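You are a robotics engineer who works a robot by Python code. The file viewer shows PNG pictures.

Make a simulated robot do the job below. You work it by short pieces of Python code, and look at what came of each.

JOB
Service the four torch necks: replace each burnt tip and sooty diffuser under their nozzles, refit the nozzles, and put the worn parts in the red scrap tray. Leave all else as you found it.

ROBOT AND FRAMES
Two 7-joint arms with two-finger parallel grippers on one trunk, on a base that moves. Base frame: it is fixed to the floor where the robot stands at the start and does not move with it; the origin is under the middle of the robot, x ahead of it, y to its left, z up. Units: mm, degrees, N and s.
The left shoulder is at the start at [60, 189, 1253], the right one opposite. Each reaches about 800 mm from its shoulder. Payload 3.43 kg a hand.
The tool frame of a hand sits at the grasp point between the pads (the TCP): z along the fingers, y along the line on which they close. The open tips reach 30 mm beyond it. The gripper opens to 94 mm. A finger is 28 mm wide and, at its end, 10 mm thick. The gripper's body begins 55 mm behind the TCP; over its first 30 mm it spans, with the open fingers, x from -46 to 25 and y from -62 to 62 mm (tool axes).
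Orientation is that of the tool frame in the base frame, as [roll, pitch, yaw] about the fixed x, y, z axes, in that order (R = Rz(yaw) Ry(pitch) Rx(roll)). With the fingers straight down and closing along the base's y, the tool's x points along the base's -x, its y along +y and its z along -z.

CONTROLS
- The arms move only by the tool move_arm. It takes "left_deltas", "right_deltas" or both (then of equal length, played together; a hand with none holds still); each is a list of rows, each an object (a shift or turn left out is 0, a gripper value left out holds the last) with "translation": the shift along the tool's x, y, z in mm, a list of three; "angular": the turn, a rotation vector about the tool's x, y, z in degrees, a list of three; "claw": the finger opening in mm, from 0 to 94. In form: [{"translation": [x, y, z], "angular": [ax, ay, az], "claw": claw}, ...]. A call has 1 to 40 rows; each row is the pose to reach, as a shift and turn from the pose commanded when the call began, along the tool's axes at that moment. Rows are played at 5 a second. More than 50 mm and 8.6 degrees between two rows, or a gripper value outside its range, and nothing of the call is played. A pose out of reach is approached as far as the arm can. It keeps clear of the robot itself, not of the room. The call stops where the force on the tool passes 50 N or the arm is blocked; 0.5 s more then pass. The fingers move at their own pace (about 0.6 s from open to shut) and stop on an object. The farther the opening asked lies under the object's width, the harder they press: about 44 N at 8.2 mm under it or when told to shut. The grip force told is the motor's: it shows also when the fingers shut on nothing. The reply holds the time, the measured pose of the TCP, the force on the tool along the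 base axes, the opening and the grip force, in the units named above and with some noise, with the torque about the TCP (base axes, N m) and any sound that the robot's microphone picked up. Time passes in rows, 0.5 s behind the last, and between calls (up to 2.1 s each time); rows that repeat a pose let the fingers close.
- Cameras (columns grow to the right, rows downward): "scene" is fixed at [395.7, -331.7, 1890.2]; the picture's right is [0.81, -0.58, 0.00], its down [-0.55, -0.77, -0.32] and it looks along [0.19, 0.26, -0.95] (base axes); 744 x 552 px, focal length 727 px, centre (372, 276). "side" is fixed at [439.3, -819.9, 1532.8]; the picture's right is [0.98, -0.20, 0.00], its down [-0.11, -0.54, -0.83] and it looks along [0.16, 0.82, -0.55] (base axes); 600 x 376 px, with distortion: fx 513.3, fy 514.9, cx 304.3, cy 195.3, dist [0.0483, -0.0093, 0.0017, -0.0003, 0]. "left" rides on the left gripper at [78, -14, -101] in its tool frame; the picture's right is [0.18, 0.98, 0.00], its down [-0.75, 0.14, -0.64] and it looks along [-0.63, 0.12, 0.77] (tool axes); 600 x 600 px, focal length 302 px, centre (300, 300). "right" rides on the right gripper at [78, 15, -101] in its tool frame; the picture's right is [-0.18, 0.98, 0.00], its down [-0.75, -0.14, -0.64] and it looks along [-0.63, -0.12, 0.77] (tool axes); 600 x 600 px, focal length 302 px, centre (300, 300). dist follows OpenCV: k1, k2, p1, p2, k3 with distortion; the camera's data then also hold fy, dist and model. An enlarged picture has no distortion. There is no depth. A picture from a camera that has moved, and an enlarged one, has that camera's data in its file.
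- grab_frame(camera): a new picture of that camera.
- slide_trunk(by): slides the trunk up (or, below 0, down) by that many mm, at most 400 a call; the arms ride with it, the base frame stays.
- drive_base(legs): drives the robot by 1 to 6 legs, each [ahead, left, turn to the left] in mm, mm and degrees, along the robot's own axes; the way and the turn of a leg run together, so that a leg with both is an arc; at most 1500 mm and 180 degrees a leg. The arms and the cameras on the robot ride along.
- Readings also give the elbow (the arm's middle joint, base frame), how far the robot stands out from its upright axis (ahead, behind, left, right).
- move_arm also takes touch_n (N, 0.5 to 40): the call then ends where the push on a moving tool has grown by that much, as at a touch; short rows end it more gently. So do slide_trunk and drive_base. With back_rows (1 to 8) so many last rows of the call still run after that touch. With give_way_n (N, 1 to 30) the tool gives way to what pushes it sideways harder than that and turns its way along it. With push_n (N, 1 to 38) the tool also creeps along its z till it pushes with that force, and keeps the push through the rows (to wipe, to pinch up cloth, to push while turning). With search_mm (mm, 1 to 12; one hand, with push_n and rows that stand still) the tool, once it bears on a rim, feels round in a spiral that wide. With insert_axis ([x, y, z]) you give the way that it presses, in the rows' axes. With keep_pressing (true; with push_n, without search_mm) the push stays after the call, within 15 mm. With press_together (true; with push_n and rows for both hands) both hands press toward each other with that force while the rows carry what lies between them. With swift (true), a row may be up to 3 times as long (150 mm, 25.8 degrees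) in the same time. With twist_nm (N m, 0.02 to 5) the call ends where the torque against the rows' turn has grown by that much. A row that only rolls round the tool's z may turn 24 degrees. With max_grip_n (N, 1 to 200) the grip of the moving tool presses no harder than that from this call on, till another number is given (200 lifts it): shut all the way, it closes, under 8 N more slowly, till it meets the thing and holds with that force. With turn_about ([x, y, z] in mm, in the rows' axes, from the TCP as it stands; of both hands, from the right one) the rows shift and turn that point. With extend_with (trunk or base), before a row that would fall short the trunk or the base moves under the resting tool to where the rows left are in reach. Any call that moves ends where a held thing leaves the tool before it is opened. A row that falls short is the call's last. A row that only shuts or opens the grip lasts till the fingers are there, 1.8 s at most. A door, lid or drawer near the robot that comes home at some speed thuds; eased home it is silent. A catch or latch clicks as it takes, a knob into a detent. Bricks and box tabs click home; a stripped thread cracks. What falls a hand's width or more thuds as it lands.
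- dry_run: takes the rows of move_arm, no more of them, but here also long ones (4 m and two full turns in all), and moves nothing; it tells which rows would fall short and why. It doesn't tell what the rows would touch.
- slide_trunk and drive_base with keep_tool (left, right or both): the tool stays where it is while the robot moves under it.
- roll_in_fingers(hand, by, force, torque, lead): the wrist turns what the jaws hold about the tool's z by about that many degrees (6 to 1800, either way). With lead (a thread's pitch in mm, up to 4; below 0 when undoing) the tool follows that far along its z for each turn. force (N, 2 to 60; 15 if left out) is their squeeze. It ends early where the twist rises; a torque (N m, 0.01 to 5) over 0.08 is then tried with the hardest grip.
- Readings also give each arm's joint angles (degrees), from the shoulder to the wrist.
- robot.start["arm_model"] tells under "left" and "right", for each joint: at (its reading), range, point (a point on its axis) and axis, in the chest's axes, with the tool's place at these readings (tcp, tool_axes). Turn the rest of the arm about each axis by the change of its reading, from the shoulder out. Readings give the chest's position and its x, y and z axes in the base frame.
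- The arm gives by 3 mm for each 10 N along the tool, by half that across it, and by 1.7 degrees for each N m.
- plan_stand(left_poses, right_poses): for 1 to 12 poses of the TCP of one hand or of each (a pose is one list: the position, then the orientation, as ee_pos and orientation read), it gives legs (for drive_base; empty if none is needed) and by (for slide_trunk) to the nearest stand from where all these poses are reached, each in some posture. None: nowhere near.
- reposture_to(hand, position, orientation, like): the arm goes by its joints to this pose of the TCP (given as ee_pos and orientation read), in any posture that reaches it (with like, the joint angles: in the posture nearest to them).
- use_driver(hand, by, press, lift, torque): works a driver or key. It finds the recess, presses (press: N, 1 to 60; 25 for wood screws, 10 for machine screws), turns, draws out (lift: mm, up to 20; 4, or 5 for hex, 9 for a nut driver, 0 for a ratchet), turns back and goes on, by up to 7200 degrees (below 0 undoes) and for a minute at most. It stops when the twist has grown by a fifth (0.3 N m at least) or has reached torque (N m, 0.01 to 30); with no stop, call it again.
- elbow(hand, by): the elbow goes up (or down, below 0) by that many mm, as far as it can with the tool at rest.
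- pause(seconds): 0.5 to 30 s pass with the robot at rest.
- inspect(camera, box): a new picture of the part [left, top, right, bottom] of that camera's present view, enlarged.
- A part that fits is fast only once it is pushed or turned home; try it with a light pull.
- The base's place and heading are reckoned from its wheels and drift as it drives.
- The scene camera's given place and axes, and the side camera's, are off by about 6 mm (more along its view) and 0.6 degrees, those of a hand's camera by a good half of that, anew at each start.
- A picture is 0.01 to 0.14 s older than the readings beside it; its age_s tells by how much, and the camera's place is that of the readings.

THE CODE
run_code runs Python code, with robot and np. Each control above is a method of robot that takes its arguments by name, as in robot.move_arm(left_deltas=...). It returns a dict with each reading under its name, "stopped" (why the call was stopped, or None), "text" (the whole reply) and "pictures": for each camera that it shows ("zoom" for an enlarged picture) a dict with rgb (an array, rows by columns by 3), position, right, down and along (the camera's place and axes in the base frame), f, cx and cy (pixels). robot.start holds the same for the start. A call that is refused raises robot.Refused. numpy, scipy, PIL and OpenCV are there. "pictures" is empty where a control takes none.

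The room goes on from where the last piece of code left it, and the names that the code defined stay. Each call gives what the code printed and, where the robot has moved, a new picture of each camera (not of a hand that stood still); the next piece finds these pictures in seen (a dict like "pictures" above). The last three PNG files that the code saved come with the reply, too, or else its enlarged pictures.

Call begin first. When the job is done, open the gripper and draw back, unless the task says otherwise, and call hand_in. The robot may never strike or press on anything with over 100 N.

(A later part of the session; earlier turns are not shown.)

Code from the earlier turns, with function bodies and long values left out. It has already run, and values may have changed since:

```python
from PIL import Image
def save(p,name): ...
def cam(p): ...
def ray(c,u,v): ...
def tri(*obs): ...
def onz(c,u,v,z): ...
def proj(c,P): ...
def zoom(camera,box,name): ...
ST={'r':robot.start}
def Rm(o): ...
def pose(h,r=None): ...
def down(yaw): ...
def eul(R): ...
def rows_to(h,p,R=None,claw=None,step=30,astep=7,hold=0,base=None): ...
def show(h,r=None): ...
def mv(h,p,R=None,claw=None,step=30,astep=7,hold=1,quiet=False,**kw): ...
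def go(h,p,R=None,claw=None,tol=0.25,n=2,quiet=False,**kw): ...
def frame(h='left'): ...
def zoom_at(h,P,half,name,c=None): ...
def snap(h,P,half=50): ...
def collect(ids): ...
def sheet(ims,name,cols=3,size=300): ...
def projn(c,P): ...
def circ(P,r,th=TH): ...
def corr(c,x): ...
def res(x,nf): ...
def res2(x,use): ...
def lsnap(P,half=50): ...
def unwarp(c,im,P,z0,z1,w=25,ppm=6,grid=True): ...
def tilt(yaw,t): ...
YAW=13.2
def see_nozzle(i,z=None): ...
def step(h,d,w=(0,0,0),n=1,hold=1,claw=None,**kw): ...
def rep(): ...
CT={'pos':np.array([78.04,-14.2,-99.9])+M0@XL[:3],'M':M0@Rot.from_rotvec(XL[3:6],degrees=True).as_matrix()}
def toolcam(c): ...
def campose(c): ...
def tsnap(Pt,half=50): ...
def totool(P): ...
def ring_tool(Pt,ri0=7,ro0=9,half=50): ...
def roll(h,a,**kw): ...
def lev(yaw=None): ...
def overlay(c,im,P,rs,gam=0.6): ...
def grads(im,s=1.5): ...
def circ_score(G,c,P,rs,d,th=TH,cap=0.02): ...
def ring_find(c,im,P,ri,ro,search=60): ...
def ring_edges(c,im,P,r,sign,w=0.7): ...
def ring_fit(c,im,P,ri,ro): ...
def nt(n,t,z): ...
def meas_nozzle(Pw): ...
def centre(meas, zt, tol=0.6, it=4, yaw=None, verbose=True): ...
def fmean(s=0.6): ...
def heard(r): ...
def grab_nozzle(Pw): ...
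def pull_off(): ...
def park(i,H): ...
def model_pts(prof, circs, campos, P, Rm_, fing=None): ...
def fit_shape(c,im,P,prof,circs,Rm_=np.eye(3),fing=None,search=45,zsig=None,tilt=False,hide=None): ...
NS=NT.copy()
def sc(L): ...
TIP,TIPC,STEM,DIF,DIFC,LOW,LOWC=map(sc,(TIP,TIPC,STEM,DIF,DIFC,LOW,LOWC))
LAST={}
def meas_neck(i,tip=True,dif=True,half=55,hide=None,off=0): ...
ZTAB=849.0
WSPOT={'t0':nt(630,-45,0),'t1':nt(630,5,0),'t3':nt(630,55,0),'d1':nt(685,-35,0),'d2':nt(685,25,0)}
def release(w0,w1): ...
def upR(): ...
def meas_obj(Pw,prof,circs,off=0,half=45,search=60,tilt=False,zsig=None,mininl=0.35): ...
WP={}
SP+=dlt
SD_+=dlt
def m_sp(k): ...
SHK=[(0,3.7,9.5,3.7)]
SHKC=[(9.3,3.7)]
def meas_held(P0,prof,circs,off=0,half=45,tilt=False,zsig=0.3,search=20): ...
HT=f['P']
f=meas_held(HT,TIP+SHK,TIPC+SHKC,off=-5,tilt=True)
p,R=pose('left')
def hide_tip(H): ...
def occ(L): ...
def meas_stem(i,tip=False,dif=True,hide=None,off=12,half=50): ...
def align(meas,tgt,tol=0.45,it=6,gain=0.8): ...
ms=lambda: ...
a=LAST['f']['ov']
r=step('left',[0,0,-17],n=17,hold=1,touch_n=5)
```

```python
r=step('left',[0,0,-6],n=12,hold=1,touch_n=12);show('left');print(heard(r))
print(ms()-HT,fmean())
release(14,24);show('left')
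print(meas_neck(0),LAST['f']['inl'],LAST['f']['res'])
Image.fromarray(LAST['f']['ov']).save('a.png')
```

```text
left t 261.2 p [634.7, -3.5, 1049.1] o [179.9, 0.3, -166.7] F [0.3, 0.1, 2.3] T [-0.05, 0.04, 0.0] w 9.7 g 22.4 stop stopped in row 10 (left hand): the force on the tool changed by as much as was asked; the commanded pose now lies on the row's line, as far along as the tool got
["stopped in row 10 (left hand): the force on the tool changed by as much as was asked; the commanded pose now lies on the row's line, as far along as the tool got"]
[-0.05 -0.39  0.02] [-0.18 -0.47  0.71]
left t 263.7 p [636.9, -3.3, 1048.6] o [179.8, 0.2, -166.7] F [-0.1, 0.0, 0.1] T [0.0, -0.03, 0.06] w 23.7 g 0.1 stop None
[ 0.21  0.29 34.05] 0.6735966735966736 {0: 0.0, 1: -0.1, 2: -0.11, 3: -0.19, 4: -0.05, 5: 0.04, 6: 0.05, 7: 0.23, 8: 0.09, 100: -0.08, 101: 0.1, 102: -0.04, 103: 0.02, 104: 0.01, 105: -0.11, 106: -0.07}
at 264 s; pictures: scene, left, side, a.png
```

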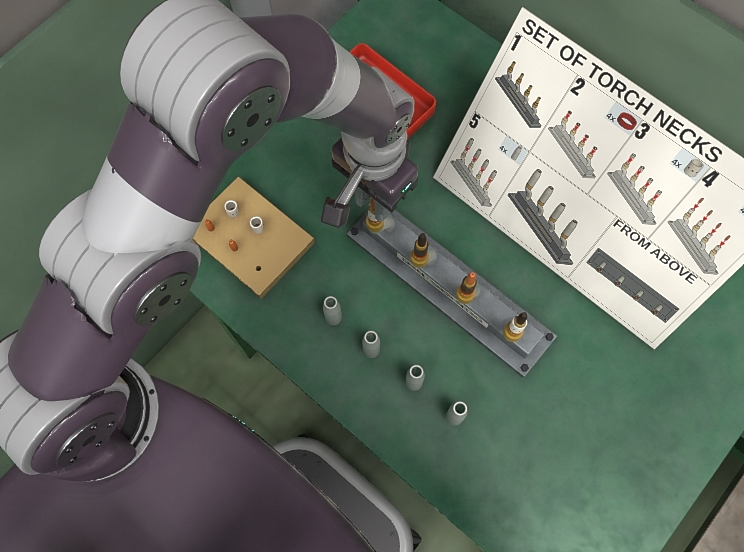

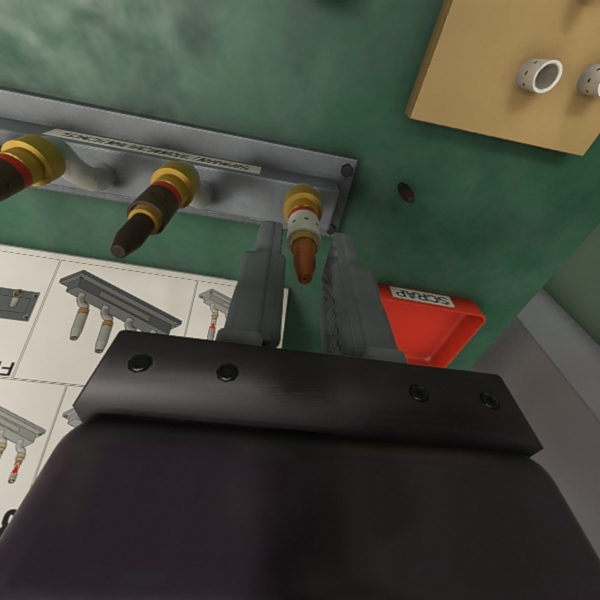

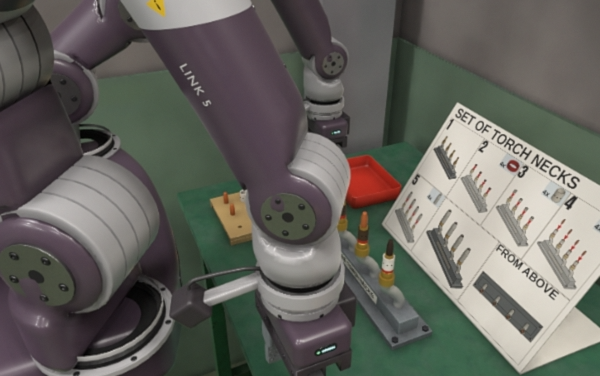

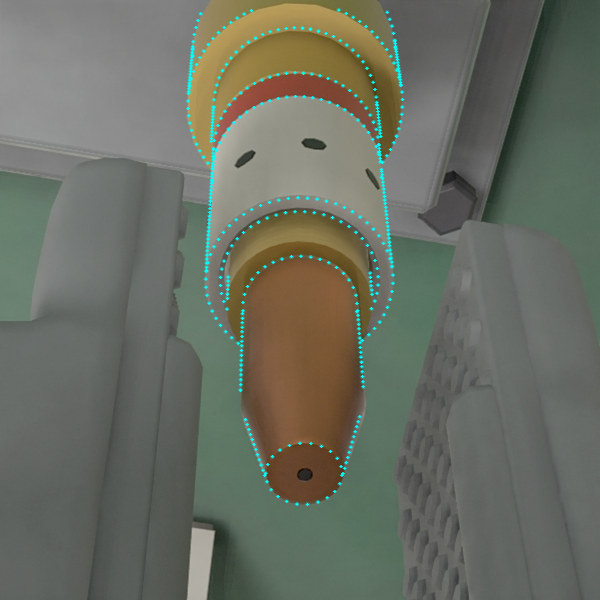

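```python
def grab_tip(i):
    mv('left',NS[i]+[0,0,78],down(YAW),claw=24,hold=2,quiet=True)
    centre(lambda:meas_neck(i),58,tol=1.2,it=1)
    centre(lambda:meas_neck(i),33.5,tol=0.7,it=3)
    step('left',[0,0,0],hold=6,claw=0,max_grip_n=25);show('left')
    H=meas_neck(i);print('held',H);return H
step('left',[0,0,48],n=4,hold=1)
HT=grab_tip(1)
r=step('left',[0,0,6],n=12,hold=1,touch_n=2.5);show('left');print(heard(r),meas_stem(1,hide=hide_tip(HT))-HT)
```

```text
off [-2.14  0.49 20.94]
  off [ 1.01 -0.14 24.78]
  off [-0.3  -0.91 -0.47]
  off [0.47 0.59 0.37]
left t 271.9 p [654.3, -80.5, 1048.1] o [179.7, 0.1, -166.8] F [1.6, 1.3, -1.0] T [0.03, -0.04, 0.01] w 9.6 g 22.6 stop None
held [ 0.64  0.36 34.51]
left t 273.9 p [655.8, -81.4, 1049.8] o [179.7, 0.0, -166.8] F [-0.4, 1.7, 0.3] T [0.04, -0.02, 0.0] w 9.6 g 22.3 stop stopped in row 7 (left hand): the force on the tool changed by as much as was asked; the commanded pose now lies on the row's line, as far along as the tool got
["stopped in row 7 (left hand): the force on the tool changed by as much as was asked; the commanded pose now lies on the row's line, as far along as the tool got"] [0.21 0.08 2.3 ]
at 274 s; pictures: scene, left, side, 451_zoom.png, 453_zoom.png, 455_zoom.png
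```

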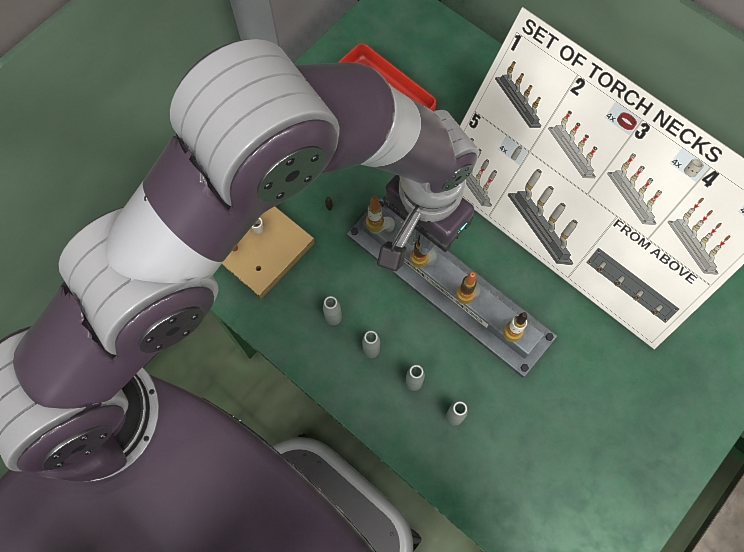

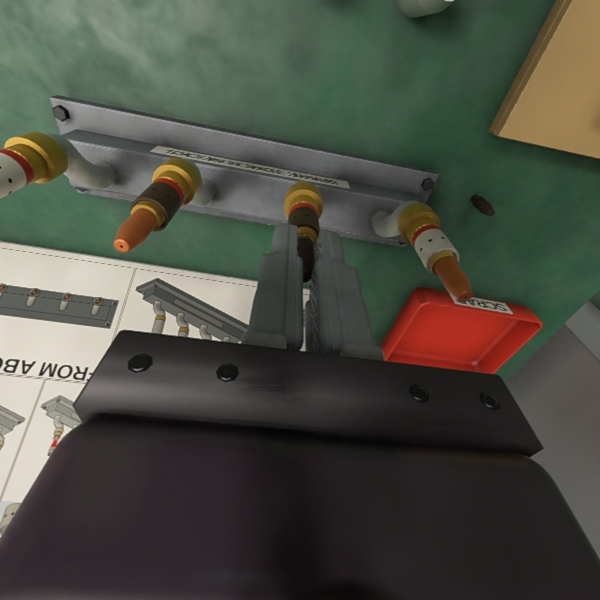

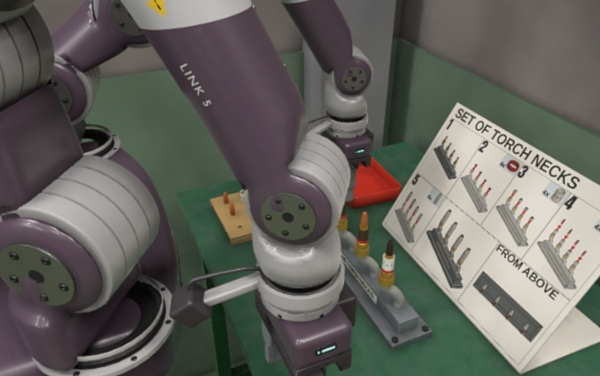

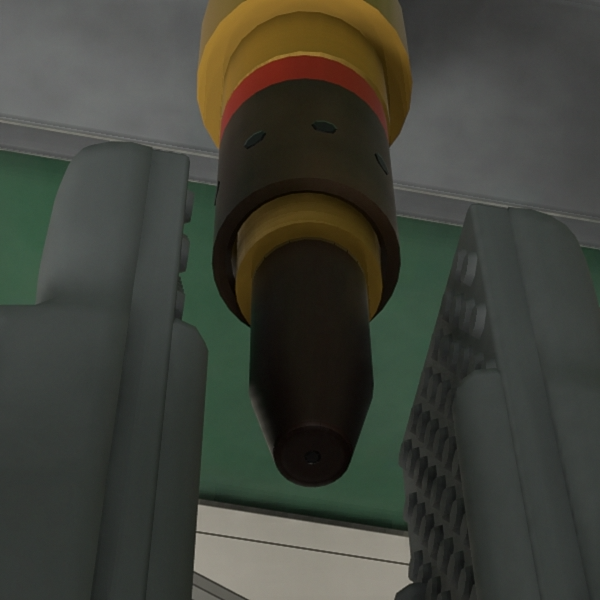

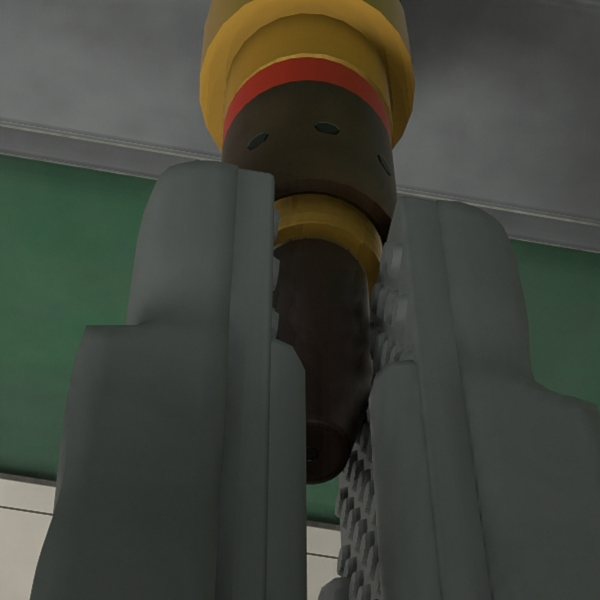

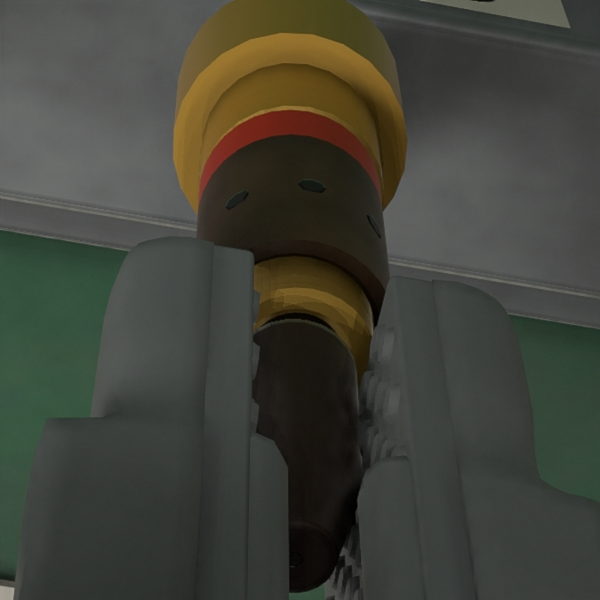

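```python
def lift_out(d1=16,d2=40):
    r=step('left',[0,0,d1],n=int(d1/1.6),hold=1,touch_n=10);show('left');assert not r['stopped']
    r=step('left',[0,0,d2],n=4,hold=1,touch_n=8);assert not r['stopped']
def stand(key,H,depth,w0,w1,prof,circs,off):
    q=WSPOT[key];zt=ZTAB+H[2]+depth
    mv('left',q+[0,0,1100],down(YAW),quiet=True)
    mv('left',q+[0,0,zt+30],down(YAW),hold=2,quiet=True)
    p,R=pose('left')
    r=step('left',[q[0]-p[0],q[1]-p[1],zt+9-p[2]],lev(),n=3,hold=1,touch_n=3);assert not r['stopped']
    r=step('left',[0,0,-16],n=16,hold=1,touch_n=2.5);show('left');assert r['stopped'] and abs(pose('left')[0][2]-zt)<3
    release(w0,w1);p,R=pose('left')
    print(meas_obj(np.array([p[0],p[1],ZTAB+depth]),prof,circs,off=off),LAST['f']['inl']);WP[key]=LAST['Wz']
    step('left',[0,0,70],n=4,hold=1)
    p,R=pose('left');mv('left',[p[0],p[1],1100],down(YAW),quiet=True)
lift_out()
stand('t1',HT,10.3,14,24,TIP+SHK,TIPC+SHKC,-8)
Image.fromarray(LAST['f']['ov']).save('a.png');print(WP)
```

```text
left t 276.4 p [654.8, -80.8, 1066.8] o [179.8, 0.0, -166.8] F [0.0, -0.1, -0.8] T [0.02, 0.01, 0.01] w 9.6 g 22.5 stop None
left t 286.6 p [613.3, 146.2, 892.9] o [-179.8, 0.2, -166.6] F [1.0, -0.4, -0.2] T [0.02, -0.01, 0.01] w 9.6 g 21.8 stop stopped in row 10 (left hand): the force on the tool changed by as much as was asked; the commanded pose now lies on the row's line, as far along as the tool got
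[ 1.41 -0.52 34.2 ] 0.7226890756302521
{'t0': array([620.92,  98.33, 859.3 ]), 't1': array([613.24, 147.52, 859.3 ])}
at 291 s; pictures: scene, left, side, a.png
```

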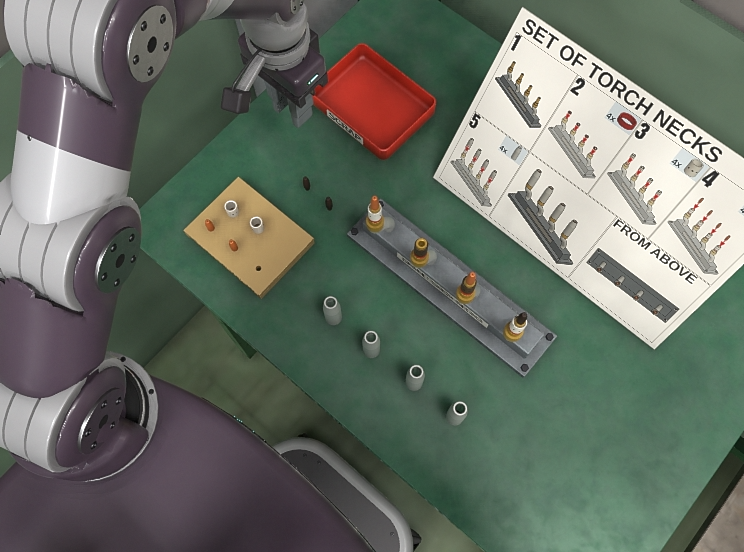

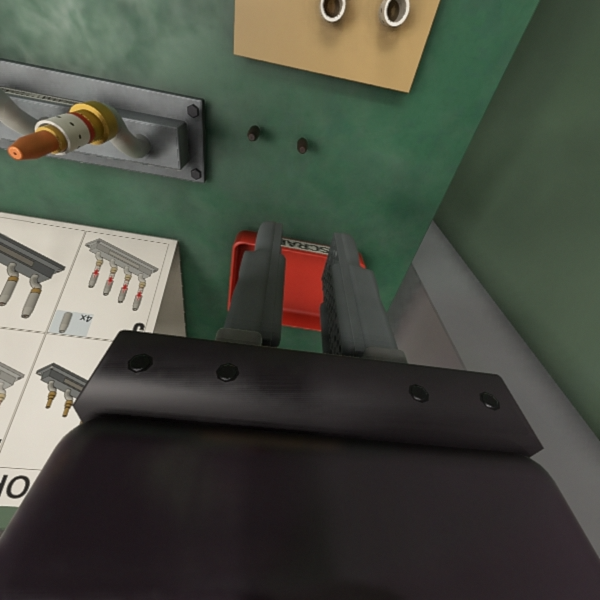

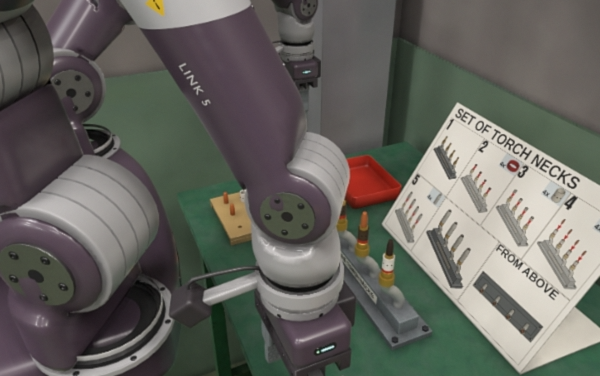

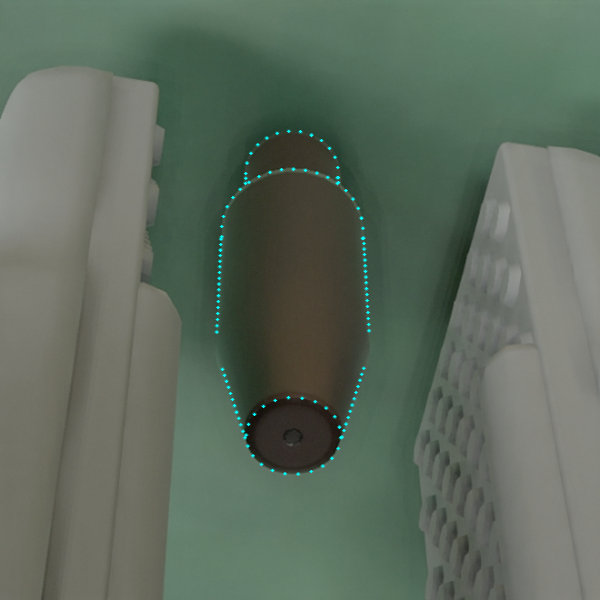

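```python
DF=[(0,9.09,22.2,9.09)];DFC=[(0,9.09),(0,7.66),(22.2,9.09)]   # reference: centre of the sleeve's top
def grab_dif(i,tip):
    mv('left',NS[i]+[0,0,78],down(YAW),claw=32,hold=2,quiet=True)
    m=lambda:meas_stem(i,tip=tip,half=58,off=8)
    centre(m,58 if tip else 40,tol=1.2,it=1)
    centre(m,10,tol=0.7,it=3)
    step('left',[0,0,0],hold=6,claw=0,max_grip_n=15);show('left')
    H=m()+[0,0,4.45];print('held',H);return H
HD=grab_dif(1,False);a=LAST['f']['ov']
r=step('left',[0,0,10],n=8,hold=1,touch_n=8);show('left');print(heard(r))
c,im,cw=tsnap(np.array([0,0,30.]),55)
sheet([a,255*(im/255.)**0.6],'a.png',2,600)
```

```text
off [-0.14  0.31 37.66]
  off [ 1.07  0.16 30.48]
  off [ 0.1  -0.35 -0.73]
left t 301.4 p [653.3, -80.7, 1023.6] o [179.9, -0.2, -167.1] F [-1.1, -1.2, 0.7] T [-0.01, 0.01, 0.01] w 17.8 g 12.2 stop None
held [-0.1  -0.32 14.31]
left t 303.4 p [654.7, -81.4, 1033.7] o [179.9, -0.3, -167.1] F [-2.1, -3.2, -1.1] T [-0.09, 0.01, 0.01] w 17.8 g 11.6 stop None
[]
at 303 s; pictures: scene, left, side, a.png
```

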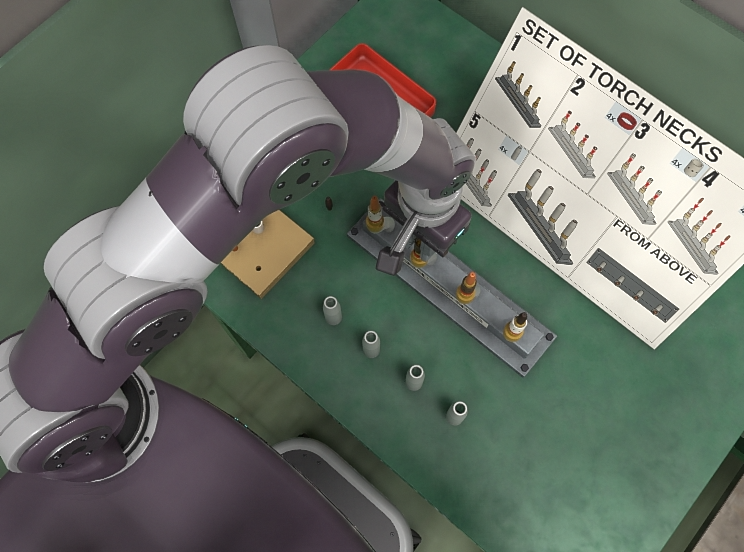

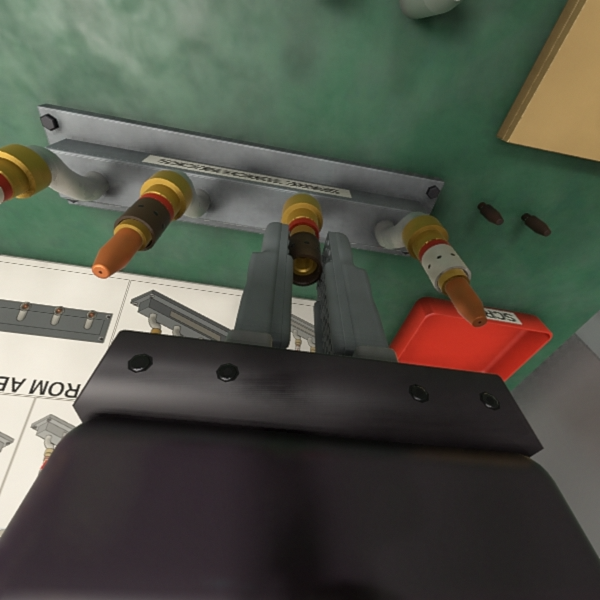

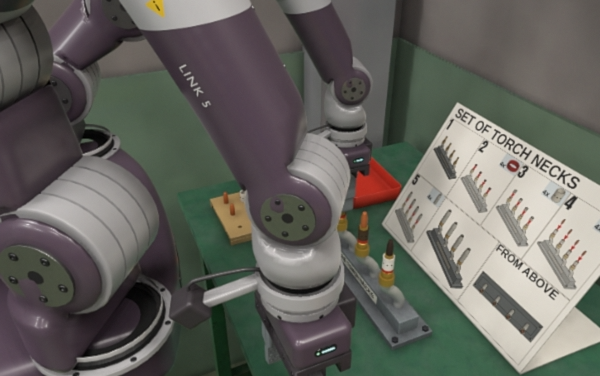

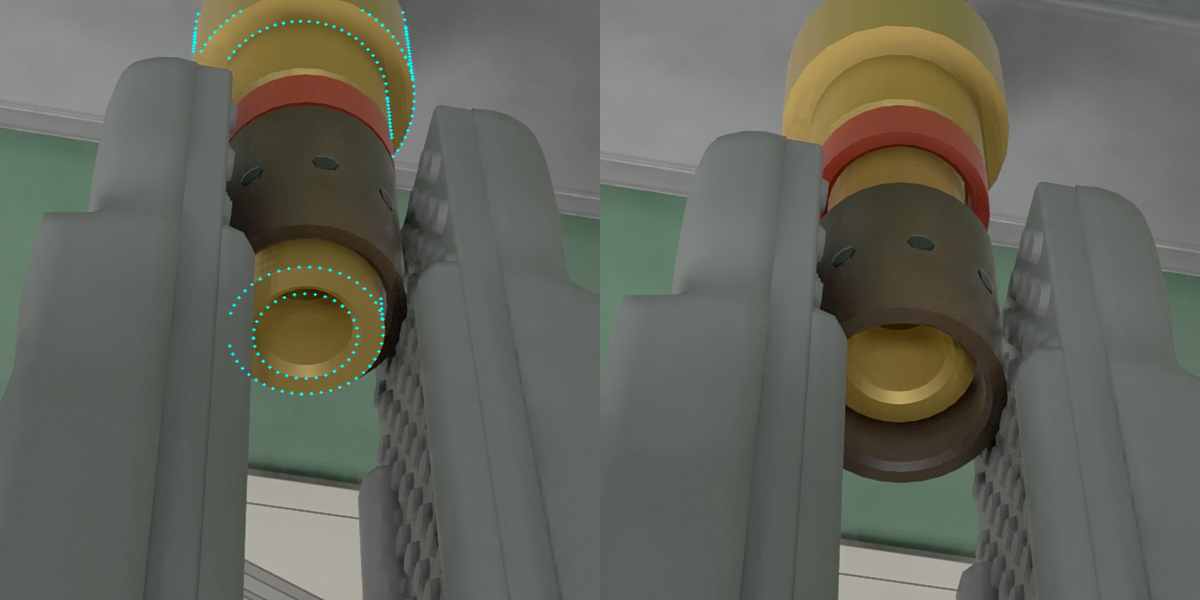

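```python
r=step('left',[-0.4,-0.8,2],n=2,hold=1);show('left')
lift_out(20,45)
f=meas_held(HD,DF,DFC,off=10,zsig=1);print(f['P'],f['inl'],f['res']);a=f['ov'];HD=f['P']
print(meas_stem(1,dif=False));b=LAST['f']['ov']
stand('d1',HD,22.2,22,32,DF,DFC,10) if False else None
def stand(key,H,depth,w0,w1,prof,circs,off):
    q=WSPOT[key];zt=ZTAB+H[2]+depth
    mv('left',q+[0,0,1100],down(YAW),quiet=True)
    mv('left',q+[0,0,zt+45],down(YAW),hold=2,quiet=True)
    p,R=pose('left')
    r=step('left',[q[0]-p[0],q[1]-p[1],zt+9-p[2]],lev(),n=4,hold=1,touch_n=3);assert not r['stopped']
    r=step('left',[0,0,-16],n=16,hold=1,touch_n=2.5);show('left');assert r['stopped'] and abs(pose('left')[0][2]-zt)<3
    release(w0,w1);p,R=pose('left')
    print(meas_obj(np.array([p[0],p[1],ZTAB+depth]),prof,circs,off=off),LAST['f']['inl']);WP[key]=LAST['Wz']
    step('left',[0,0,70],n=4,hold=1)
    p,R=pose('left');mv('left',[p[0],p[1],1100],down(YAW),quiet=True)
stand('d1',HD,22.2,22,32,DF,DFC,10)
sheet([a,b,LAST['f']['ov']],'a.png',3,450)
```

```text
left t 304.4 p [654.1, -81.2, 1036.3] o [179.8, -0.2, -167.1] F [-1.0, -0.5, -0.2] T [0.02, 0.03, -0.02] w 17.8 g 12.4 stop None
left t 307.1 p [653.5, -82.1, 1057.2] o [179.8, -0.2, -167.1] F [0.4, -0.3, -0.5] T [-0.02, 0.0, 0.03] w 17.8 g 12.6 stop None
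[-0.65  0.03 14.56] 0.6275862068965518 {0: 0.0, 1: -0.11, 2: 0.09, 100: -0.02}
[-1.91  0.26 87.91]
left t 318.2 p [674.9, 124.3, 886.1] o [180.0, 0.1, -167.0] F [-0.1, -0.4, 0.0] T [-0.01, 0.0, 0.0] w 17.8 g 12.0 stop stopped in row 11 (left hand): the force on the tool changed by as much as was asked; the commanded pose now lies on the row's line, as far along as the tool got
[-0.55 -0.89 14.69] 0.7611940298507462
at 323 s; pictures: scene, left, side, a.png
```

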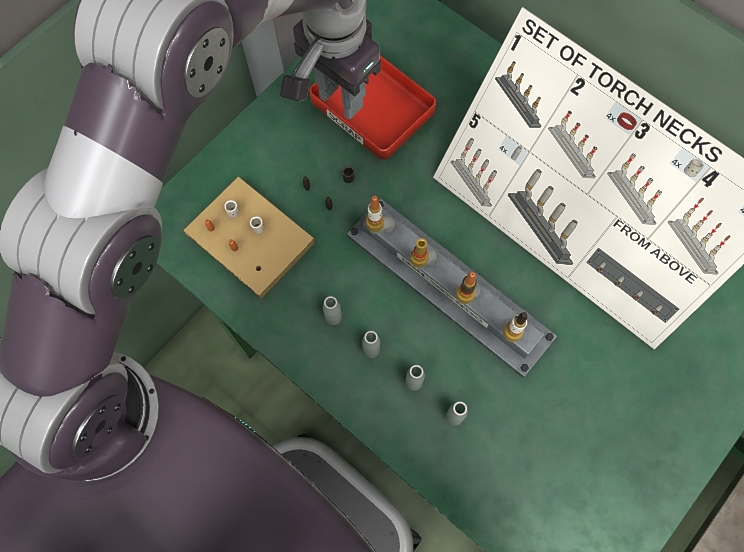

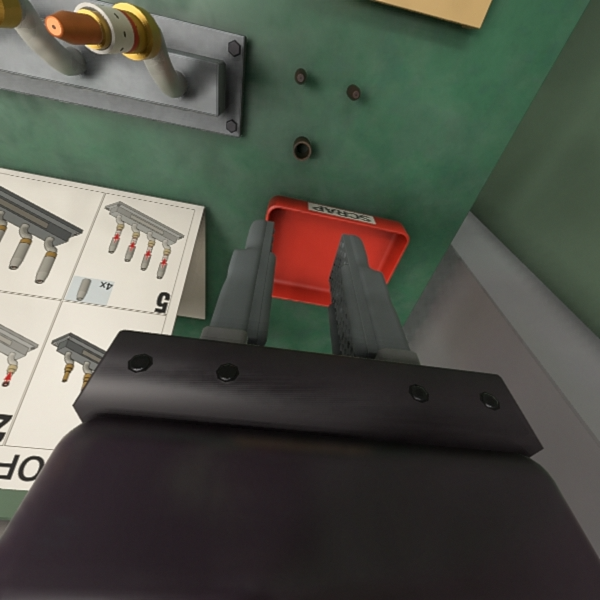

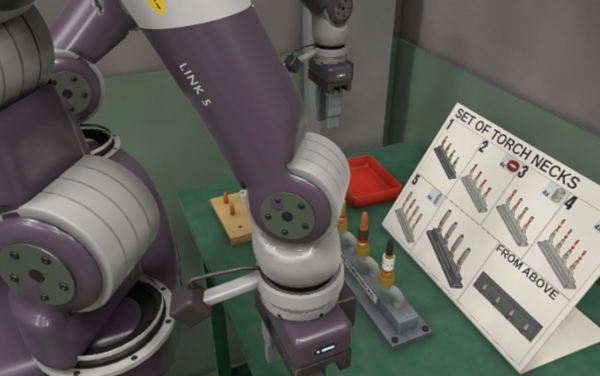

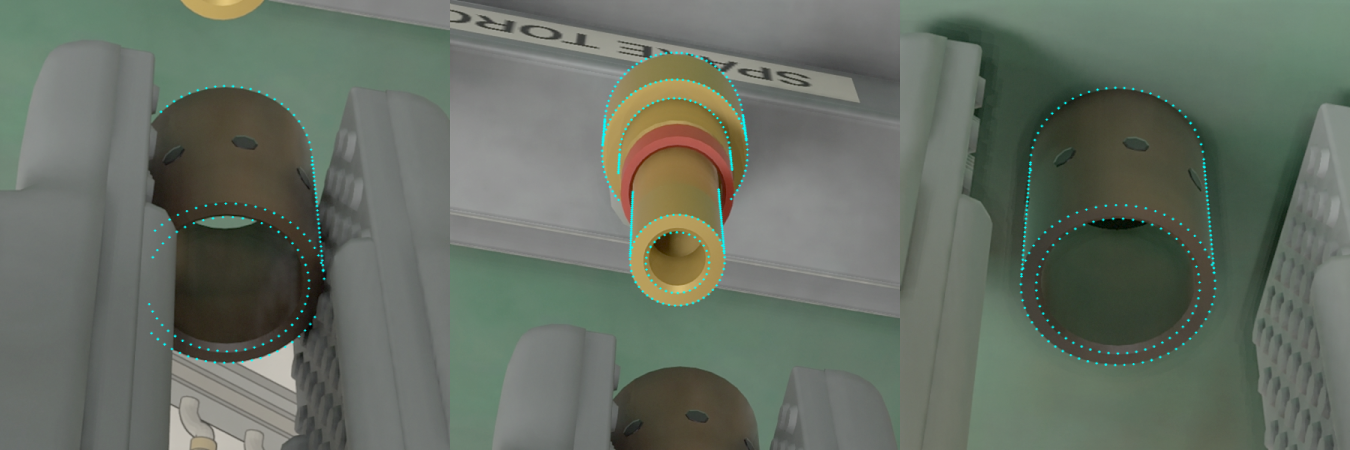

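```python
SP[:,2]=870.6;SD_[:,2]=870.6+22.2
def pick_dif(Pw,key=None):
    mv('left',[Pw[0],Pw[1],1050],down(YAW),claw=28,quiet=True)
    mv('left',Pw+[0,0,62],down(YAW),hold=2,quiet=True)
    meas_obj(Pw,DF,DFC,off=10,search=90);Pw[:2]=LAST['Wz'][:2];print(LAST['Ws'],LAST['Wz'])
    m=lambda:meas_obj(Pw,DF,DFC,off=10)
    centre(m,42,tol=1,it=2)
    centre(m,14,tol=0.7,it=3)
    step('left',[0,0,0],hold=6,claw=0,max_grip_n=15);show('left')
    H=m();print('held',H,LAST['P'])
    r=step('left',[0,0,10],n=5,hold=1,touch_n=6);assert not r['stopped']
    r=step('left',[0,0,50],n=3,hold=2)
    f=meas_held(H,DF,DFC,off=10,zsig=1);print(f['P'],f['inl'],f['res']);return f['P']
HD=pick_dif(SD_[0]);Image.fromarray(LAST['f']['ov']).save('a.png')
```

```text
[509.6  127.37 892.15] [509.31 127.23 892.8 ]
  off [-0.71  3.37 22.79]
  off [ 0.82  0.38 -0.55]
  off [ 0.82  0.38 27.47]
  off [ 0.19 -1.18  0.2 ]
  off [ 0.41 -0.63 -0.05]
left t 333.6 p [510.2, 127.7, 905.5] o [179.5, 0.2, -166.9] F [-0.4, 1.0, 0.1] T [0.03, -0.01, 0.01] w 17.6 g 12.4 stop None
held [-0.19  0.2  14.  ] [-0.5   0.26 14.43]
[-0.25  0.06 14.1 ] 0.6597222222222222 {0: -0.07, 1: -0.12, 2: 0.06, 100: -0.04}
at 336 s; pictures: scene, left, side, a.png
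```

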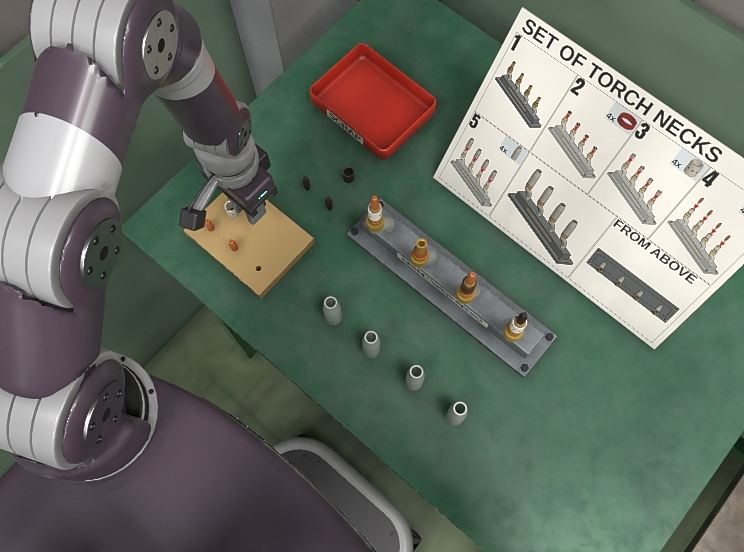

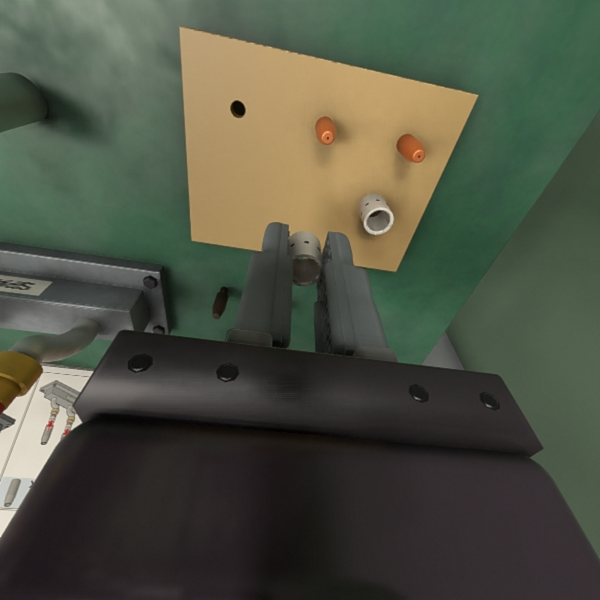

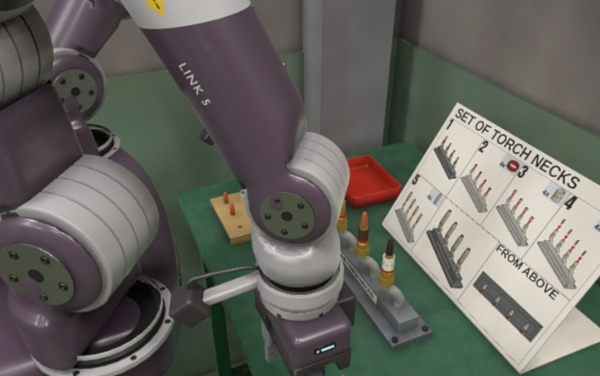

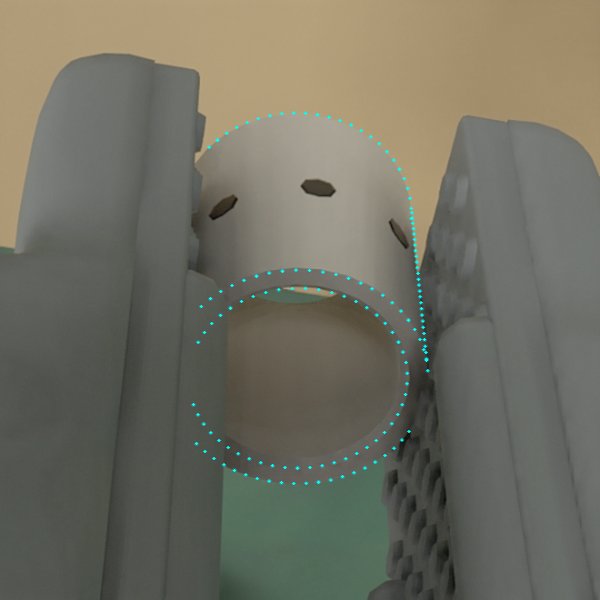

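```python
def hide_cyl(H,L,r):
    def h(pts):
        cpos=CT['pos'];out=np.zeros(len(pts),bool)
        for s in np.linspace(0,L,int(L/2)+2):
            z=H[2]+s;q=cpos+(pts-cpos)*((z-cpos[2])/(pts[:,2]-cpos[2]))[:,None]
            out|=(np.hypot(q[:,0]-H[0],q[:,1]-H[1])<r)&(pts[:,2]>z)
        return out
    return h
p,R=pose('left')
mv('left',[p[0],p[1],1100],down(YAW),quiet=True)
mv('left',NS[1]+[0,0,82],down(YAW),hold=2,quiet=True)
ms=lambda:meas_stem(1,dif=False,hide=hide_cyl(HD,22.2,9.8))
align(ms,HD+[0,0,22.2+14],tol=1,it=1)
e=align(ms,HD+[0,0,22.2+3.2]);a=LAST['f']['ov']
assert np.hypot(*e[:2])<0.8
r=step('left',[0,0,-34],n=30,hold=1,touch_n=5);show('left')
print(ms()-HD,fmean())
sheet([a,LAST['f']['ov']],'a.png',2,600)
```

```text
off [ 1.22 -1.76 29.57] size/z [ 1.11 79.55] [ 0.83 80.19] 0.77
  off [0.27 0.31 1.01] size/z [-0.21 51.76] [ 0.25 50.86] 0.82
  off [ 0.28  0.31 11.79] size/z [-0.2  51.73] [ 0.25 50.86] 0.82
  off [0.07 0.11 1.64] size/z [-0.11 41.01] [-0.26 41.27] 0.88
  off [ 0.15 -1.   -0.78] size/z [-0.47 39.36] [ 0.25 38.09] 0.86
  off [-0.36 -0.5  -0.34] size/z [-0.8  39.49] [-0.43 38.83] 0.86
  off [-0.04  0.67 -1.14] size/z [-0.33 38.42] [-0.27 38.31] 0.86
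  off [-0.22 -0.37  0.04] size/z [-0.63 39.82] [-0.32 39.26] 0.88
left t 354.0 p [654.8, -81.1, 1023.2] o [180.0, -0.1, -166.7] F [-1.2, -1.6, 0.2] T [0.01, -0.01, 0.02] w 17.6 g 13.4 stop stopped in row 30 (left hand): the force on the tool changed by as much as was asked; the commanded pose now lies on the row's line, as far along as the tool got
[ 0.52 -0.37 -5.  ] [-0.33 -0.99 -0.07]
at 355 s; pictures: scene, left, side, a.png
```

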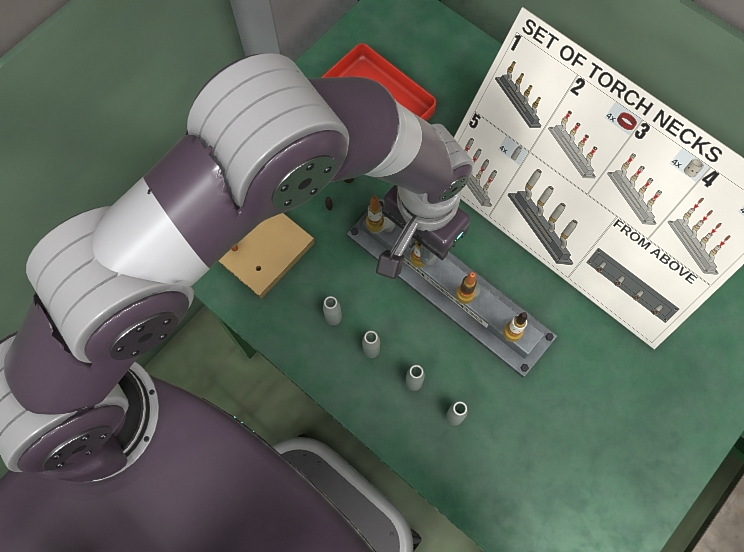

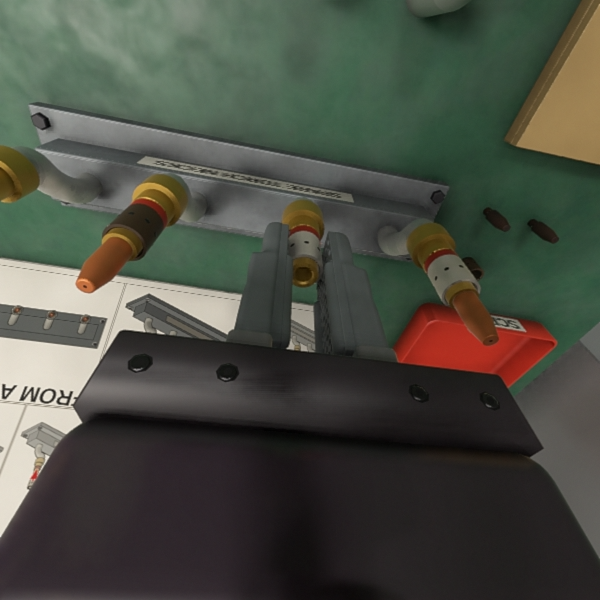

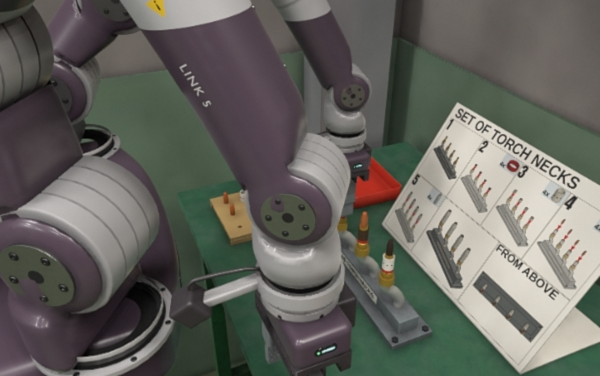

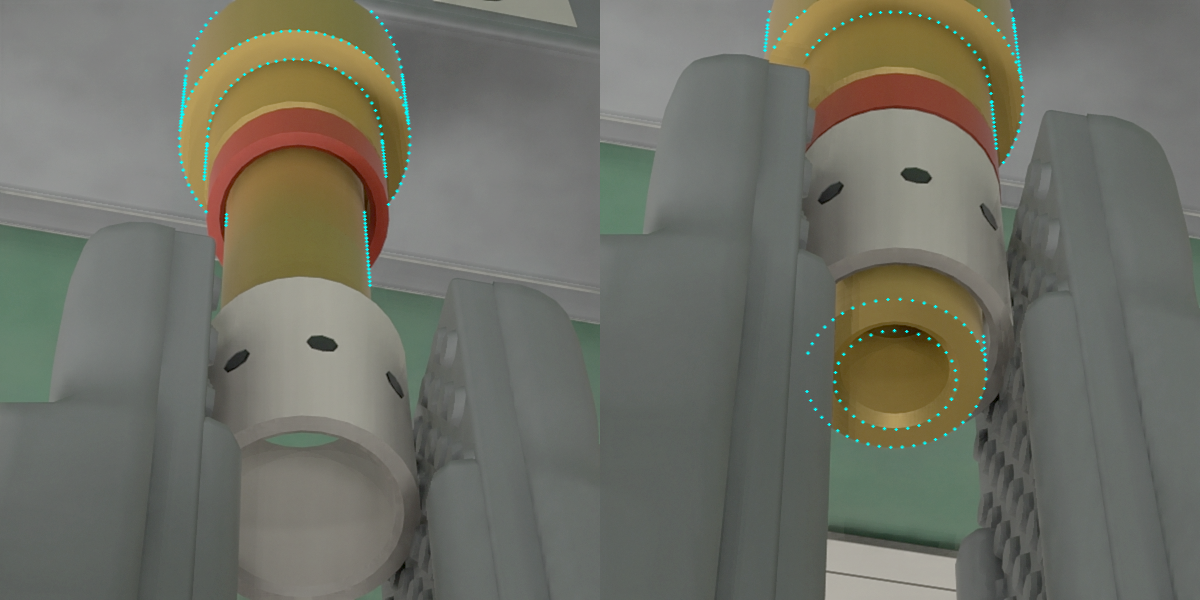

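```python
release(22,30);print(meas_neck(1,tip=False,off=10),LAST['f']['inl'],LAST['f']['res']);a=LAST['f']['ov']
step('left',[0,0,75],n=6,hold=1)
def pick_tip(Pw,prof=TIP,circs=TIPC,lift=16):
    mv('left',[Pw[0],Pw[1],1090],down(YAW),claw=24,quiet=True)
    mv('left',Pw+[0,0,82],down(YAW),hold=2,quiet=True)
    meas_obj(Pw,prof,circs,off=-10,search=90);Pw[:2]=LAST['Wz'][:2];print(LAST['Ws'],LAST['Wz'])
    m=lambda:meas_obj(Pw,prof,circs,off=-10)
    centre(m,60,tol=1,it=2)
    centre(m,33.5,tol=0.7,it=3)
    z=m()[2]
    step('left',[0,0,0],hold=6,claw=0,max_grip_n=25);show('left')
    H=m();print('held',H,LAST['P'],z);H[2]=(H[2]+z)/2
    r=step('left',[0,0,lift],n=int(lift/1.6),hold=1,touch_n=6);assert not r['stopped']
    r=step('left',[0,0,50],n=3,hold=2)
    f=meas_held(H,TIP+SHK,TIPC+SHKC,off=-5);print(f['P'],f['inl'],f['res']);return f['P']
HT=pick_tip(SP[1])
sheet([a,LAST['f']['ov']],'a.png',2,600)
```

```text
[-0.6  -0.31  8.73] 0.7159904534606205 {0: 0.03, 1: 0.0, 2: -0.09, 3: 0.18, 4: -0.02, 5: -0.02, 6: 0.05, 7: 0.01, 100: -0.13, 101: 0.04, 102: 0.04, 103: -0.03, 104: -0.02}
[463.32 120.53 870.44] [463.25 120.5  870.6 ]
  off [ 2.19  1.34 21.97]
  off [ 0.42  1.42 -0.58]
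  off [-0.12 -0.65 26.82]
  off [ 0.12 -0.55  0.38]
left t 368.9 p [461.4, 121.8, 903.2] o [-179.8, -0.4, -166.7] F [0.5, -2.1, -0.4] T [-0.11, 0.01, -0.03] w 9.6 g 22.5 stop None
held [-0.71  0.09 33.9 ] [-0.98  0.14 34.34] 33.877005887096004
[-0.5   0.12 33.89] 0.7 {0: 0.07, 1: 0.07, 2: 0.02, 100: 0.09, 102: 0.04}
at 373 s; pictures: scene, left, side, a.png
```

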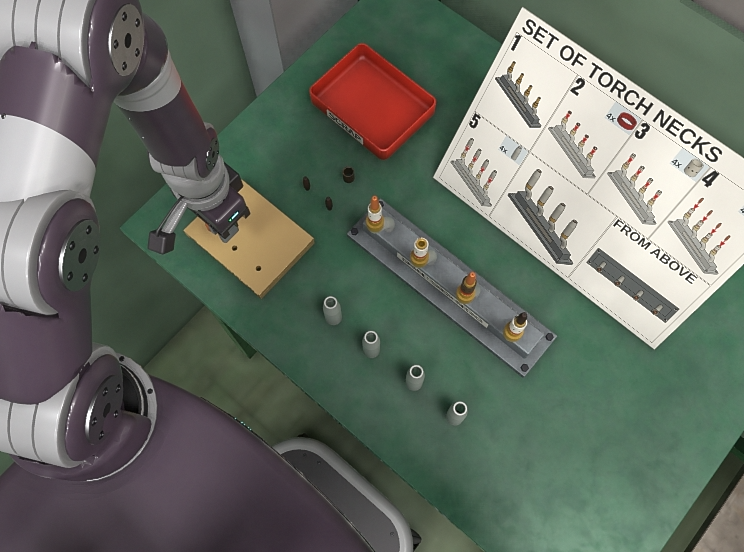

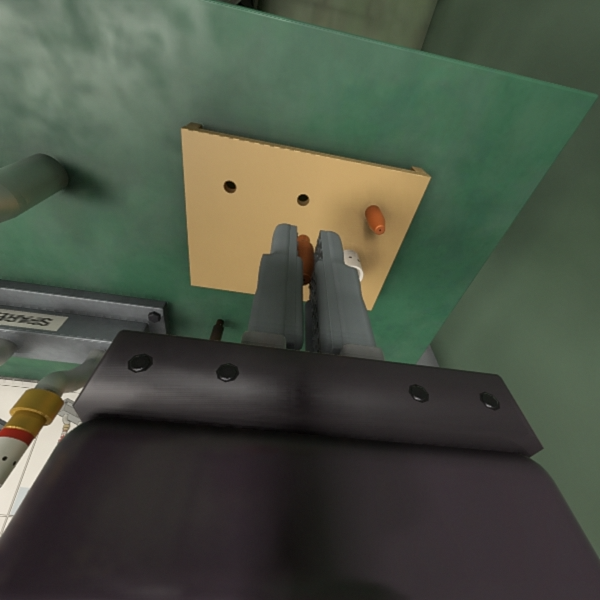

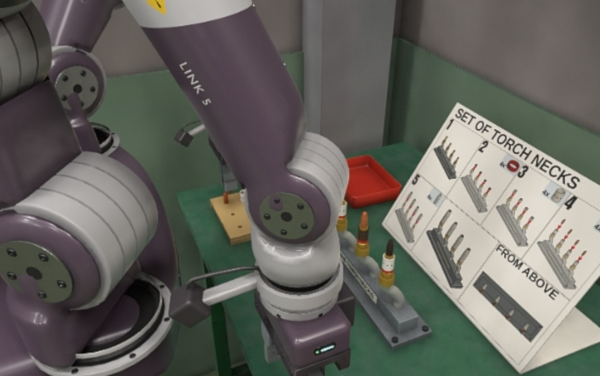

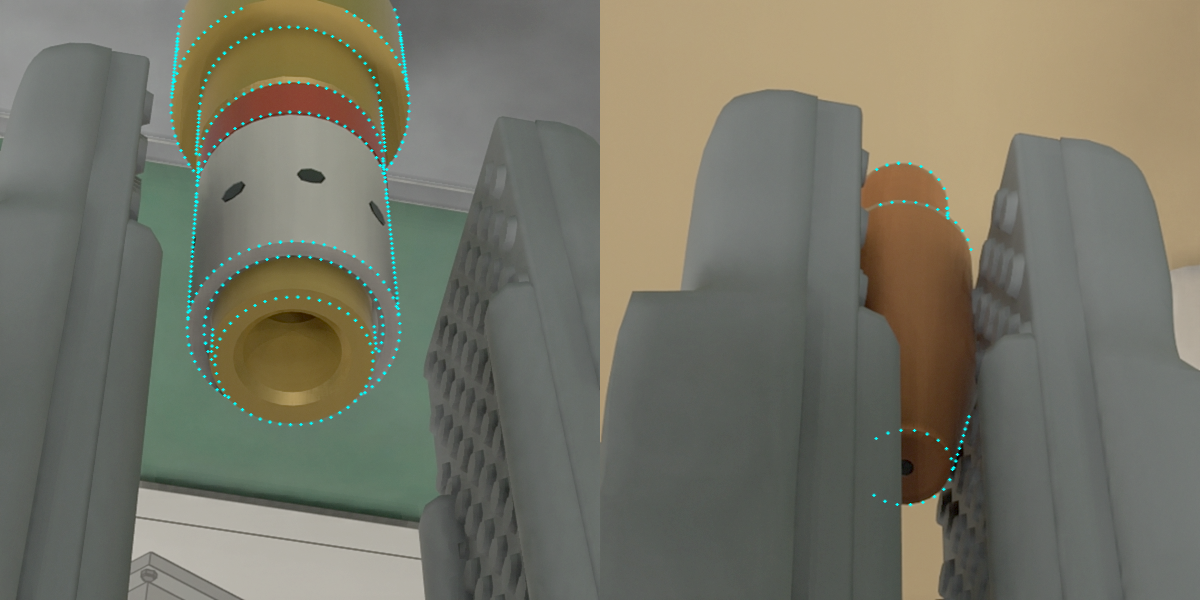

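```python
def fit_tip(i,HT):
    p,R=pose('left')
    mv('left',[p[0],p[1],1105],down(YAW),quiet=True)
    mv('left',NS[i]+[0,0,90],down(YAW),hold=2,quiet=True)
    ms=lambda:meas_stem(i,hide=hide_tip(HT))
    align(ms,HT+[0,0,22],tol=1,it=1)
    e=align(ms,HT+[0,0,13.5]);assert np.hypot(*e[:2])<0.8
    r=step('left',[0,0,-18],n=18,hold=1,touch_n=5);show('left')
    e=ms()-HT;print('seat',e);assert abs(e[2])<1.5
    r=step('left',[0,0,-6],n=12,hold=1,touch_n=12);show('left');print(heard(r)[:-1])
    release(14,24)
    print(meas_neck(i),LAST['f']['inl'],LAST['f']['res'])
    step('left',[0,0,48],n=4,hold=1)
fit_tip(1,HT);Image.fromarray(LAST['f']['ov']).save('a.png')
```

```text
off [ 0.91 -1.09 34.42] size/z [ 0.57 89.92] [ 0.25 90.7 ] 0.78
  off [-1.02 -0.7   0.54] size/z [-1.71 56.81] [-1.32 56.05] 0.75
  off [-1.01 -0.71  9.  ] size/z [-1.69 56.74] [-1.34 56.05] 0.75
  off [-0.47  0.44 -0.59] size/z [-1.15 47.14] [-0.79 46.47] 0.81
  off [-0.54 -0.71 -0.38] size/z [-1.2  47.31] [-0.89 46.73] 0.79
  off [-0.45  0.52  0.19] size/z [-0.86 47.41] [-1.05 47.77] 0.81
  off [ 1.19 -0.15 -0.96] size/z [ 0.43 46.91] [ 0.95 45.95] 0.81
  off [ 0.04  0.19 -0.11] size/z [-0.4  47.18] [-0.52 47.4 ] 0.79
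left t 388.0 p [654.7, -81.0, 1048.5] o [180.0, -0.3, -166.8] F [-0.8, -1.3, -0.1] T [-0.03, 0.02, 0.02] w 9.6 g 22.2 stop stopped in row 19 (left hand): the force on the tool changed by as much as was asked; the commanded pose now lies on the row's line, as far along as the tool got
seat [ 0.16 -0.12 -0.11]
left t 391.2 p [654.8, -81.3, 1048.3] o [180.0, -0.3, -166.8] F [-1.7, 0.8, 1.2] T [-0.02, 0.08, -0.02] w 9.6 g 22.8 stop stopped in row 13 (left hand): the force on the tool changed by as much as was asked; the commanded pose now lies on the row's line, as far along as the tool got
[]
[ 1.48 -0.1  32.83] 0.7463002114164905 {0: 0.0, 1: 0.03, 2: 0.02, 3: -0.07, 4: 0.16, 5: 0.01, 6: -0.02, 7: -0.02, 8: 0.0, 100: 0.0, 101: -0.07, 102: -0.04, 103: 0.11, 104: 0.06, 105: -0.07, 106: -0.05}
at 394 s; pictures: scene, left, side, a.png
```

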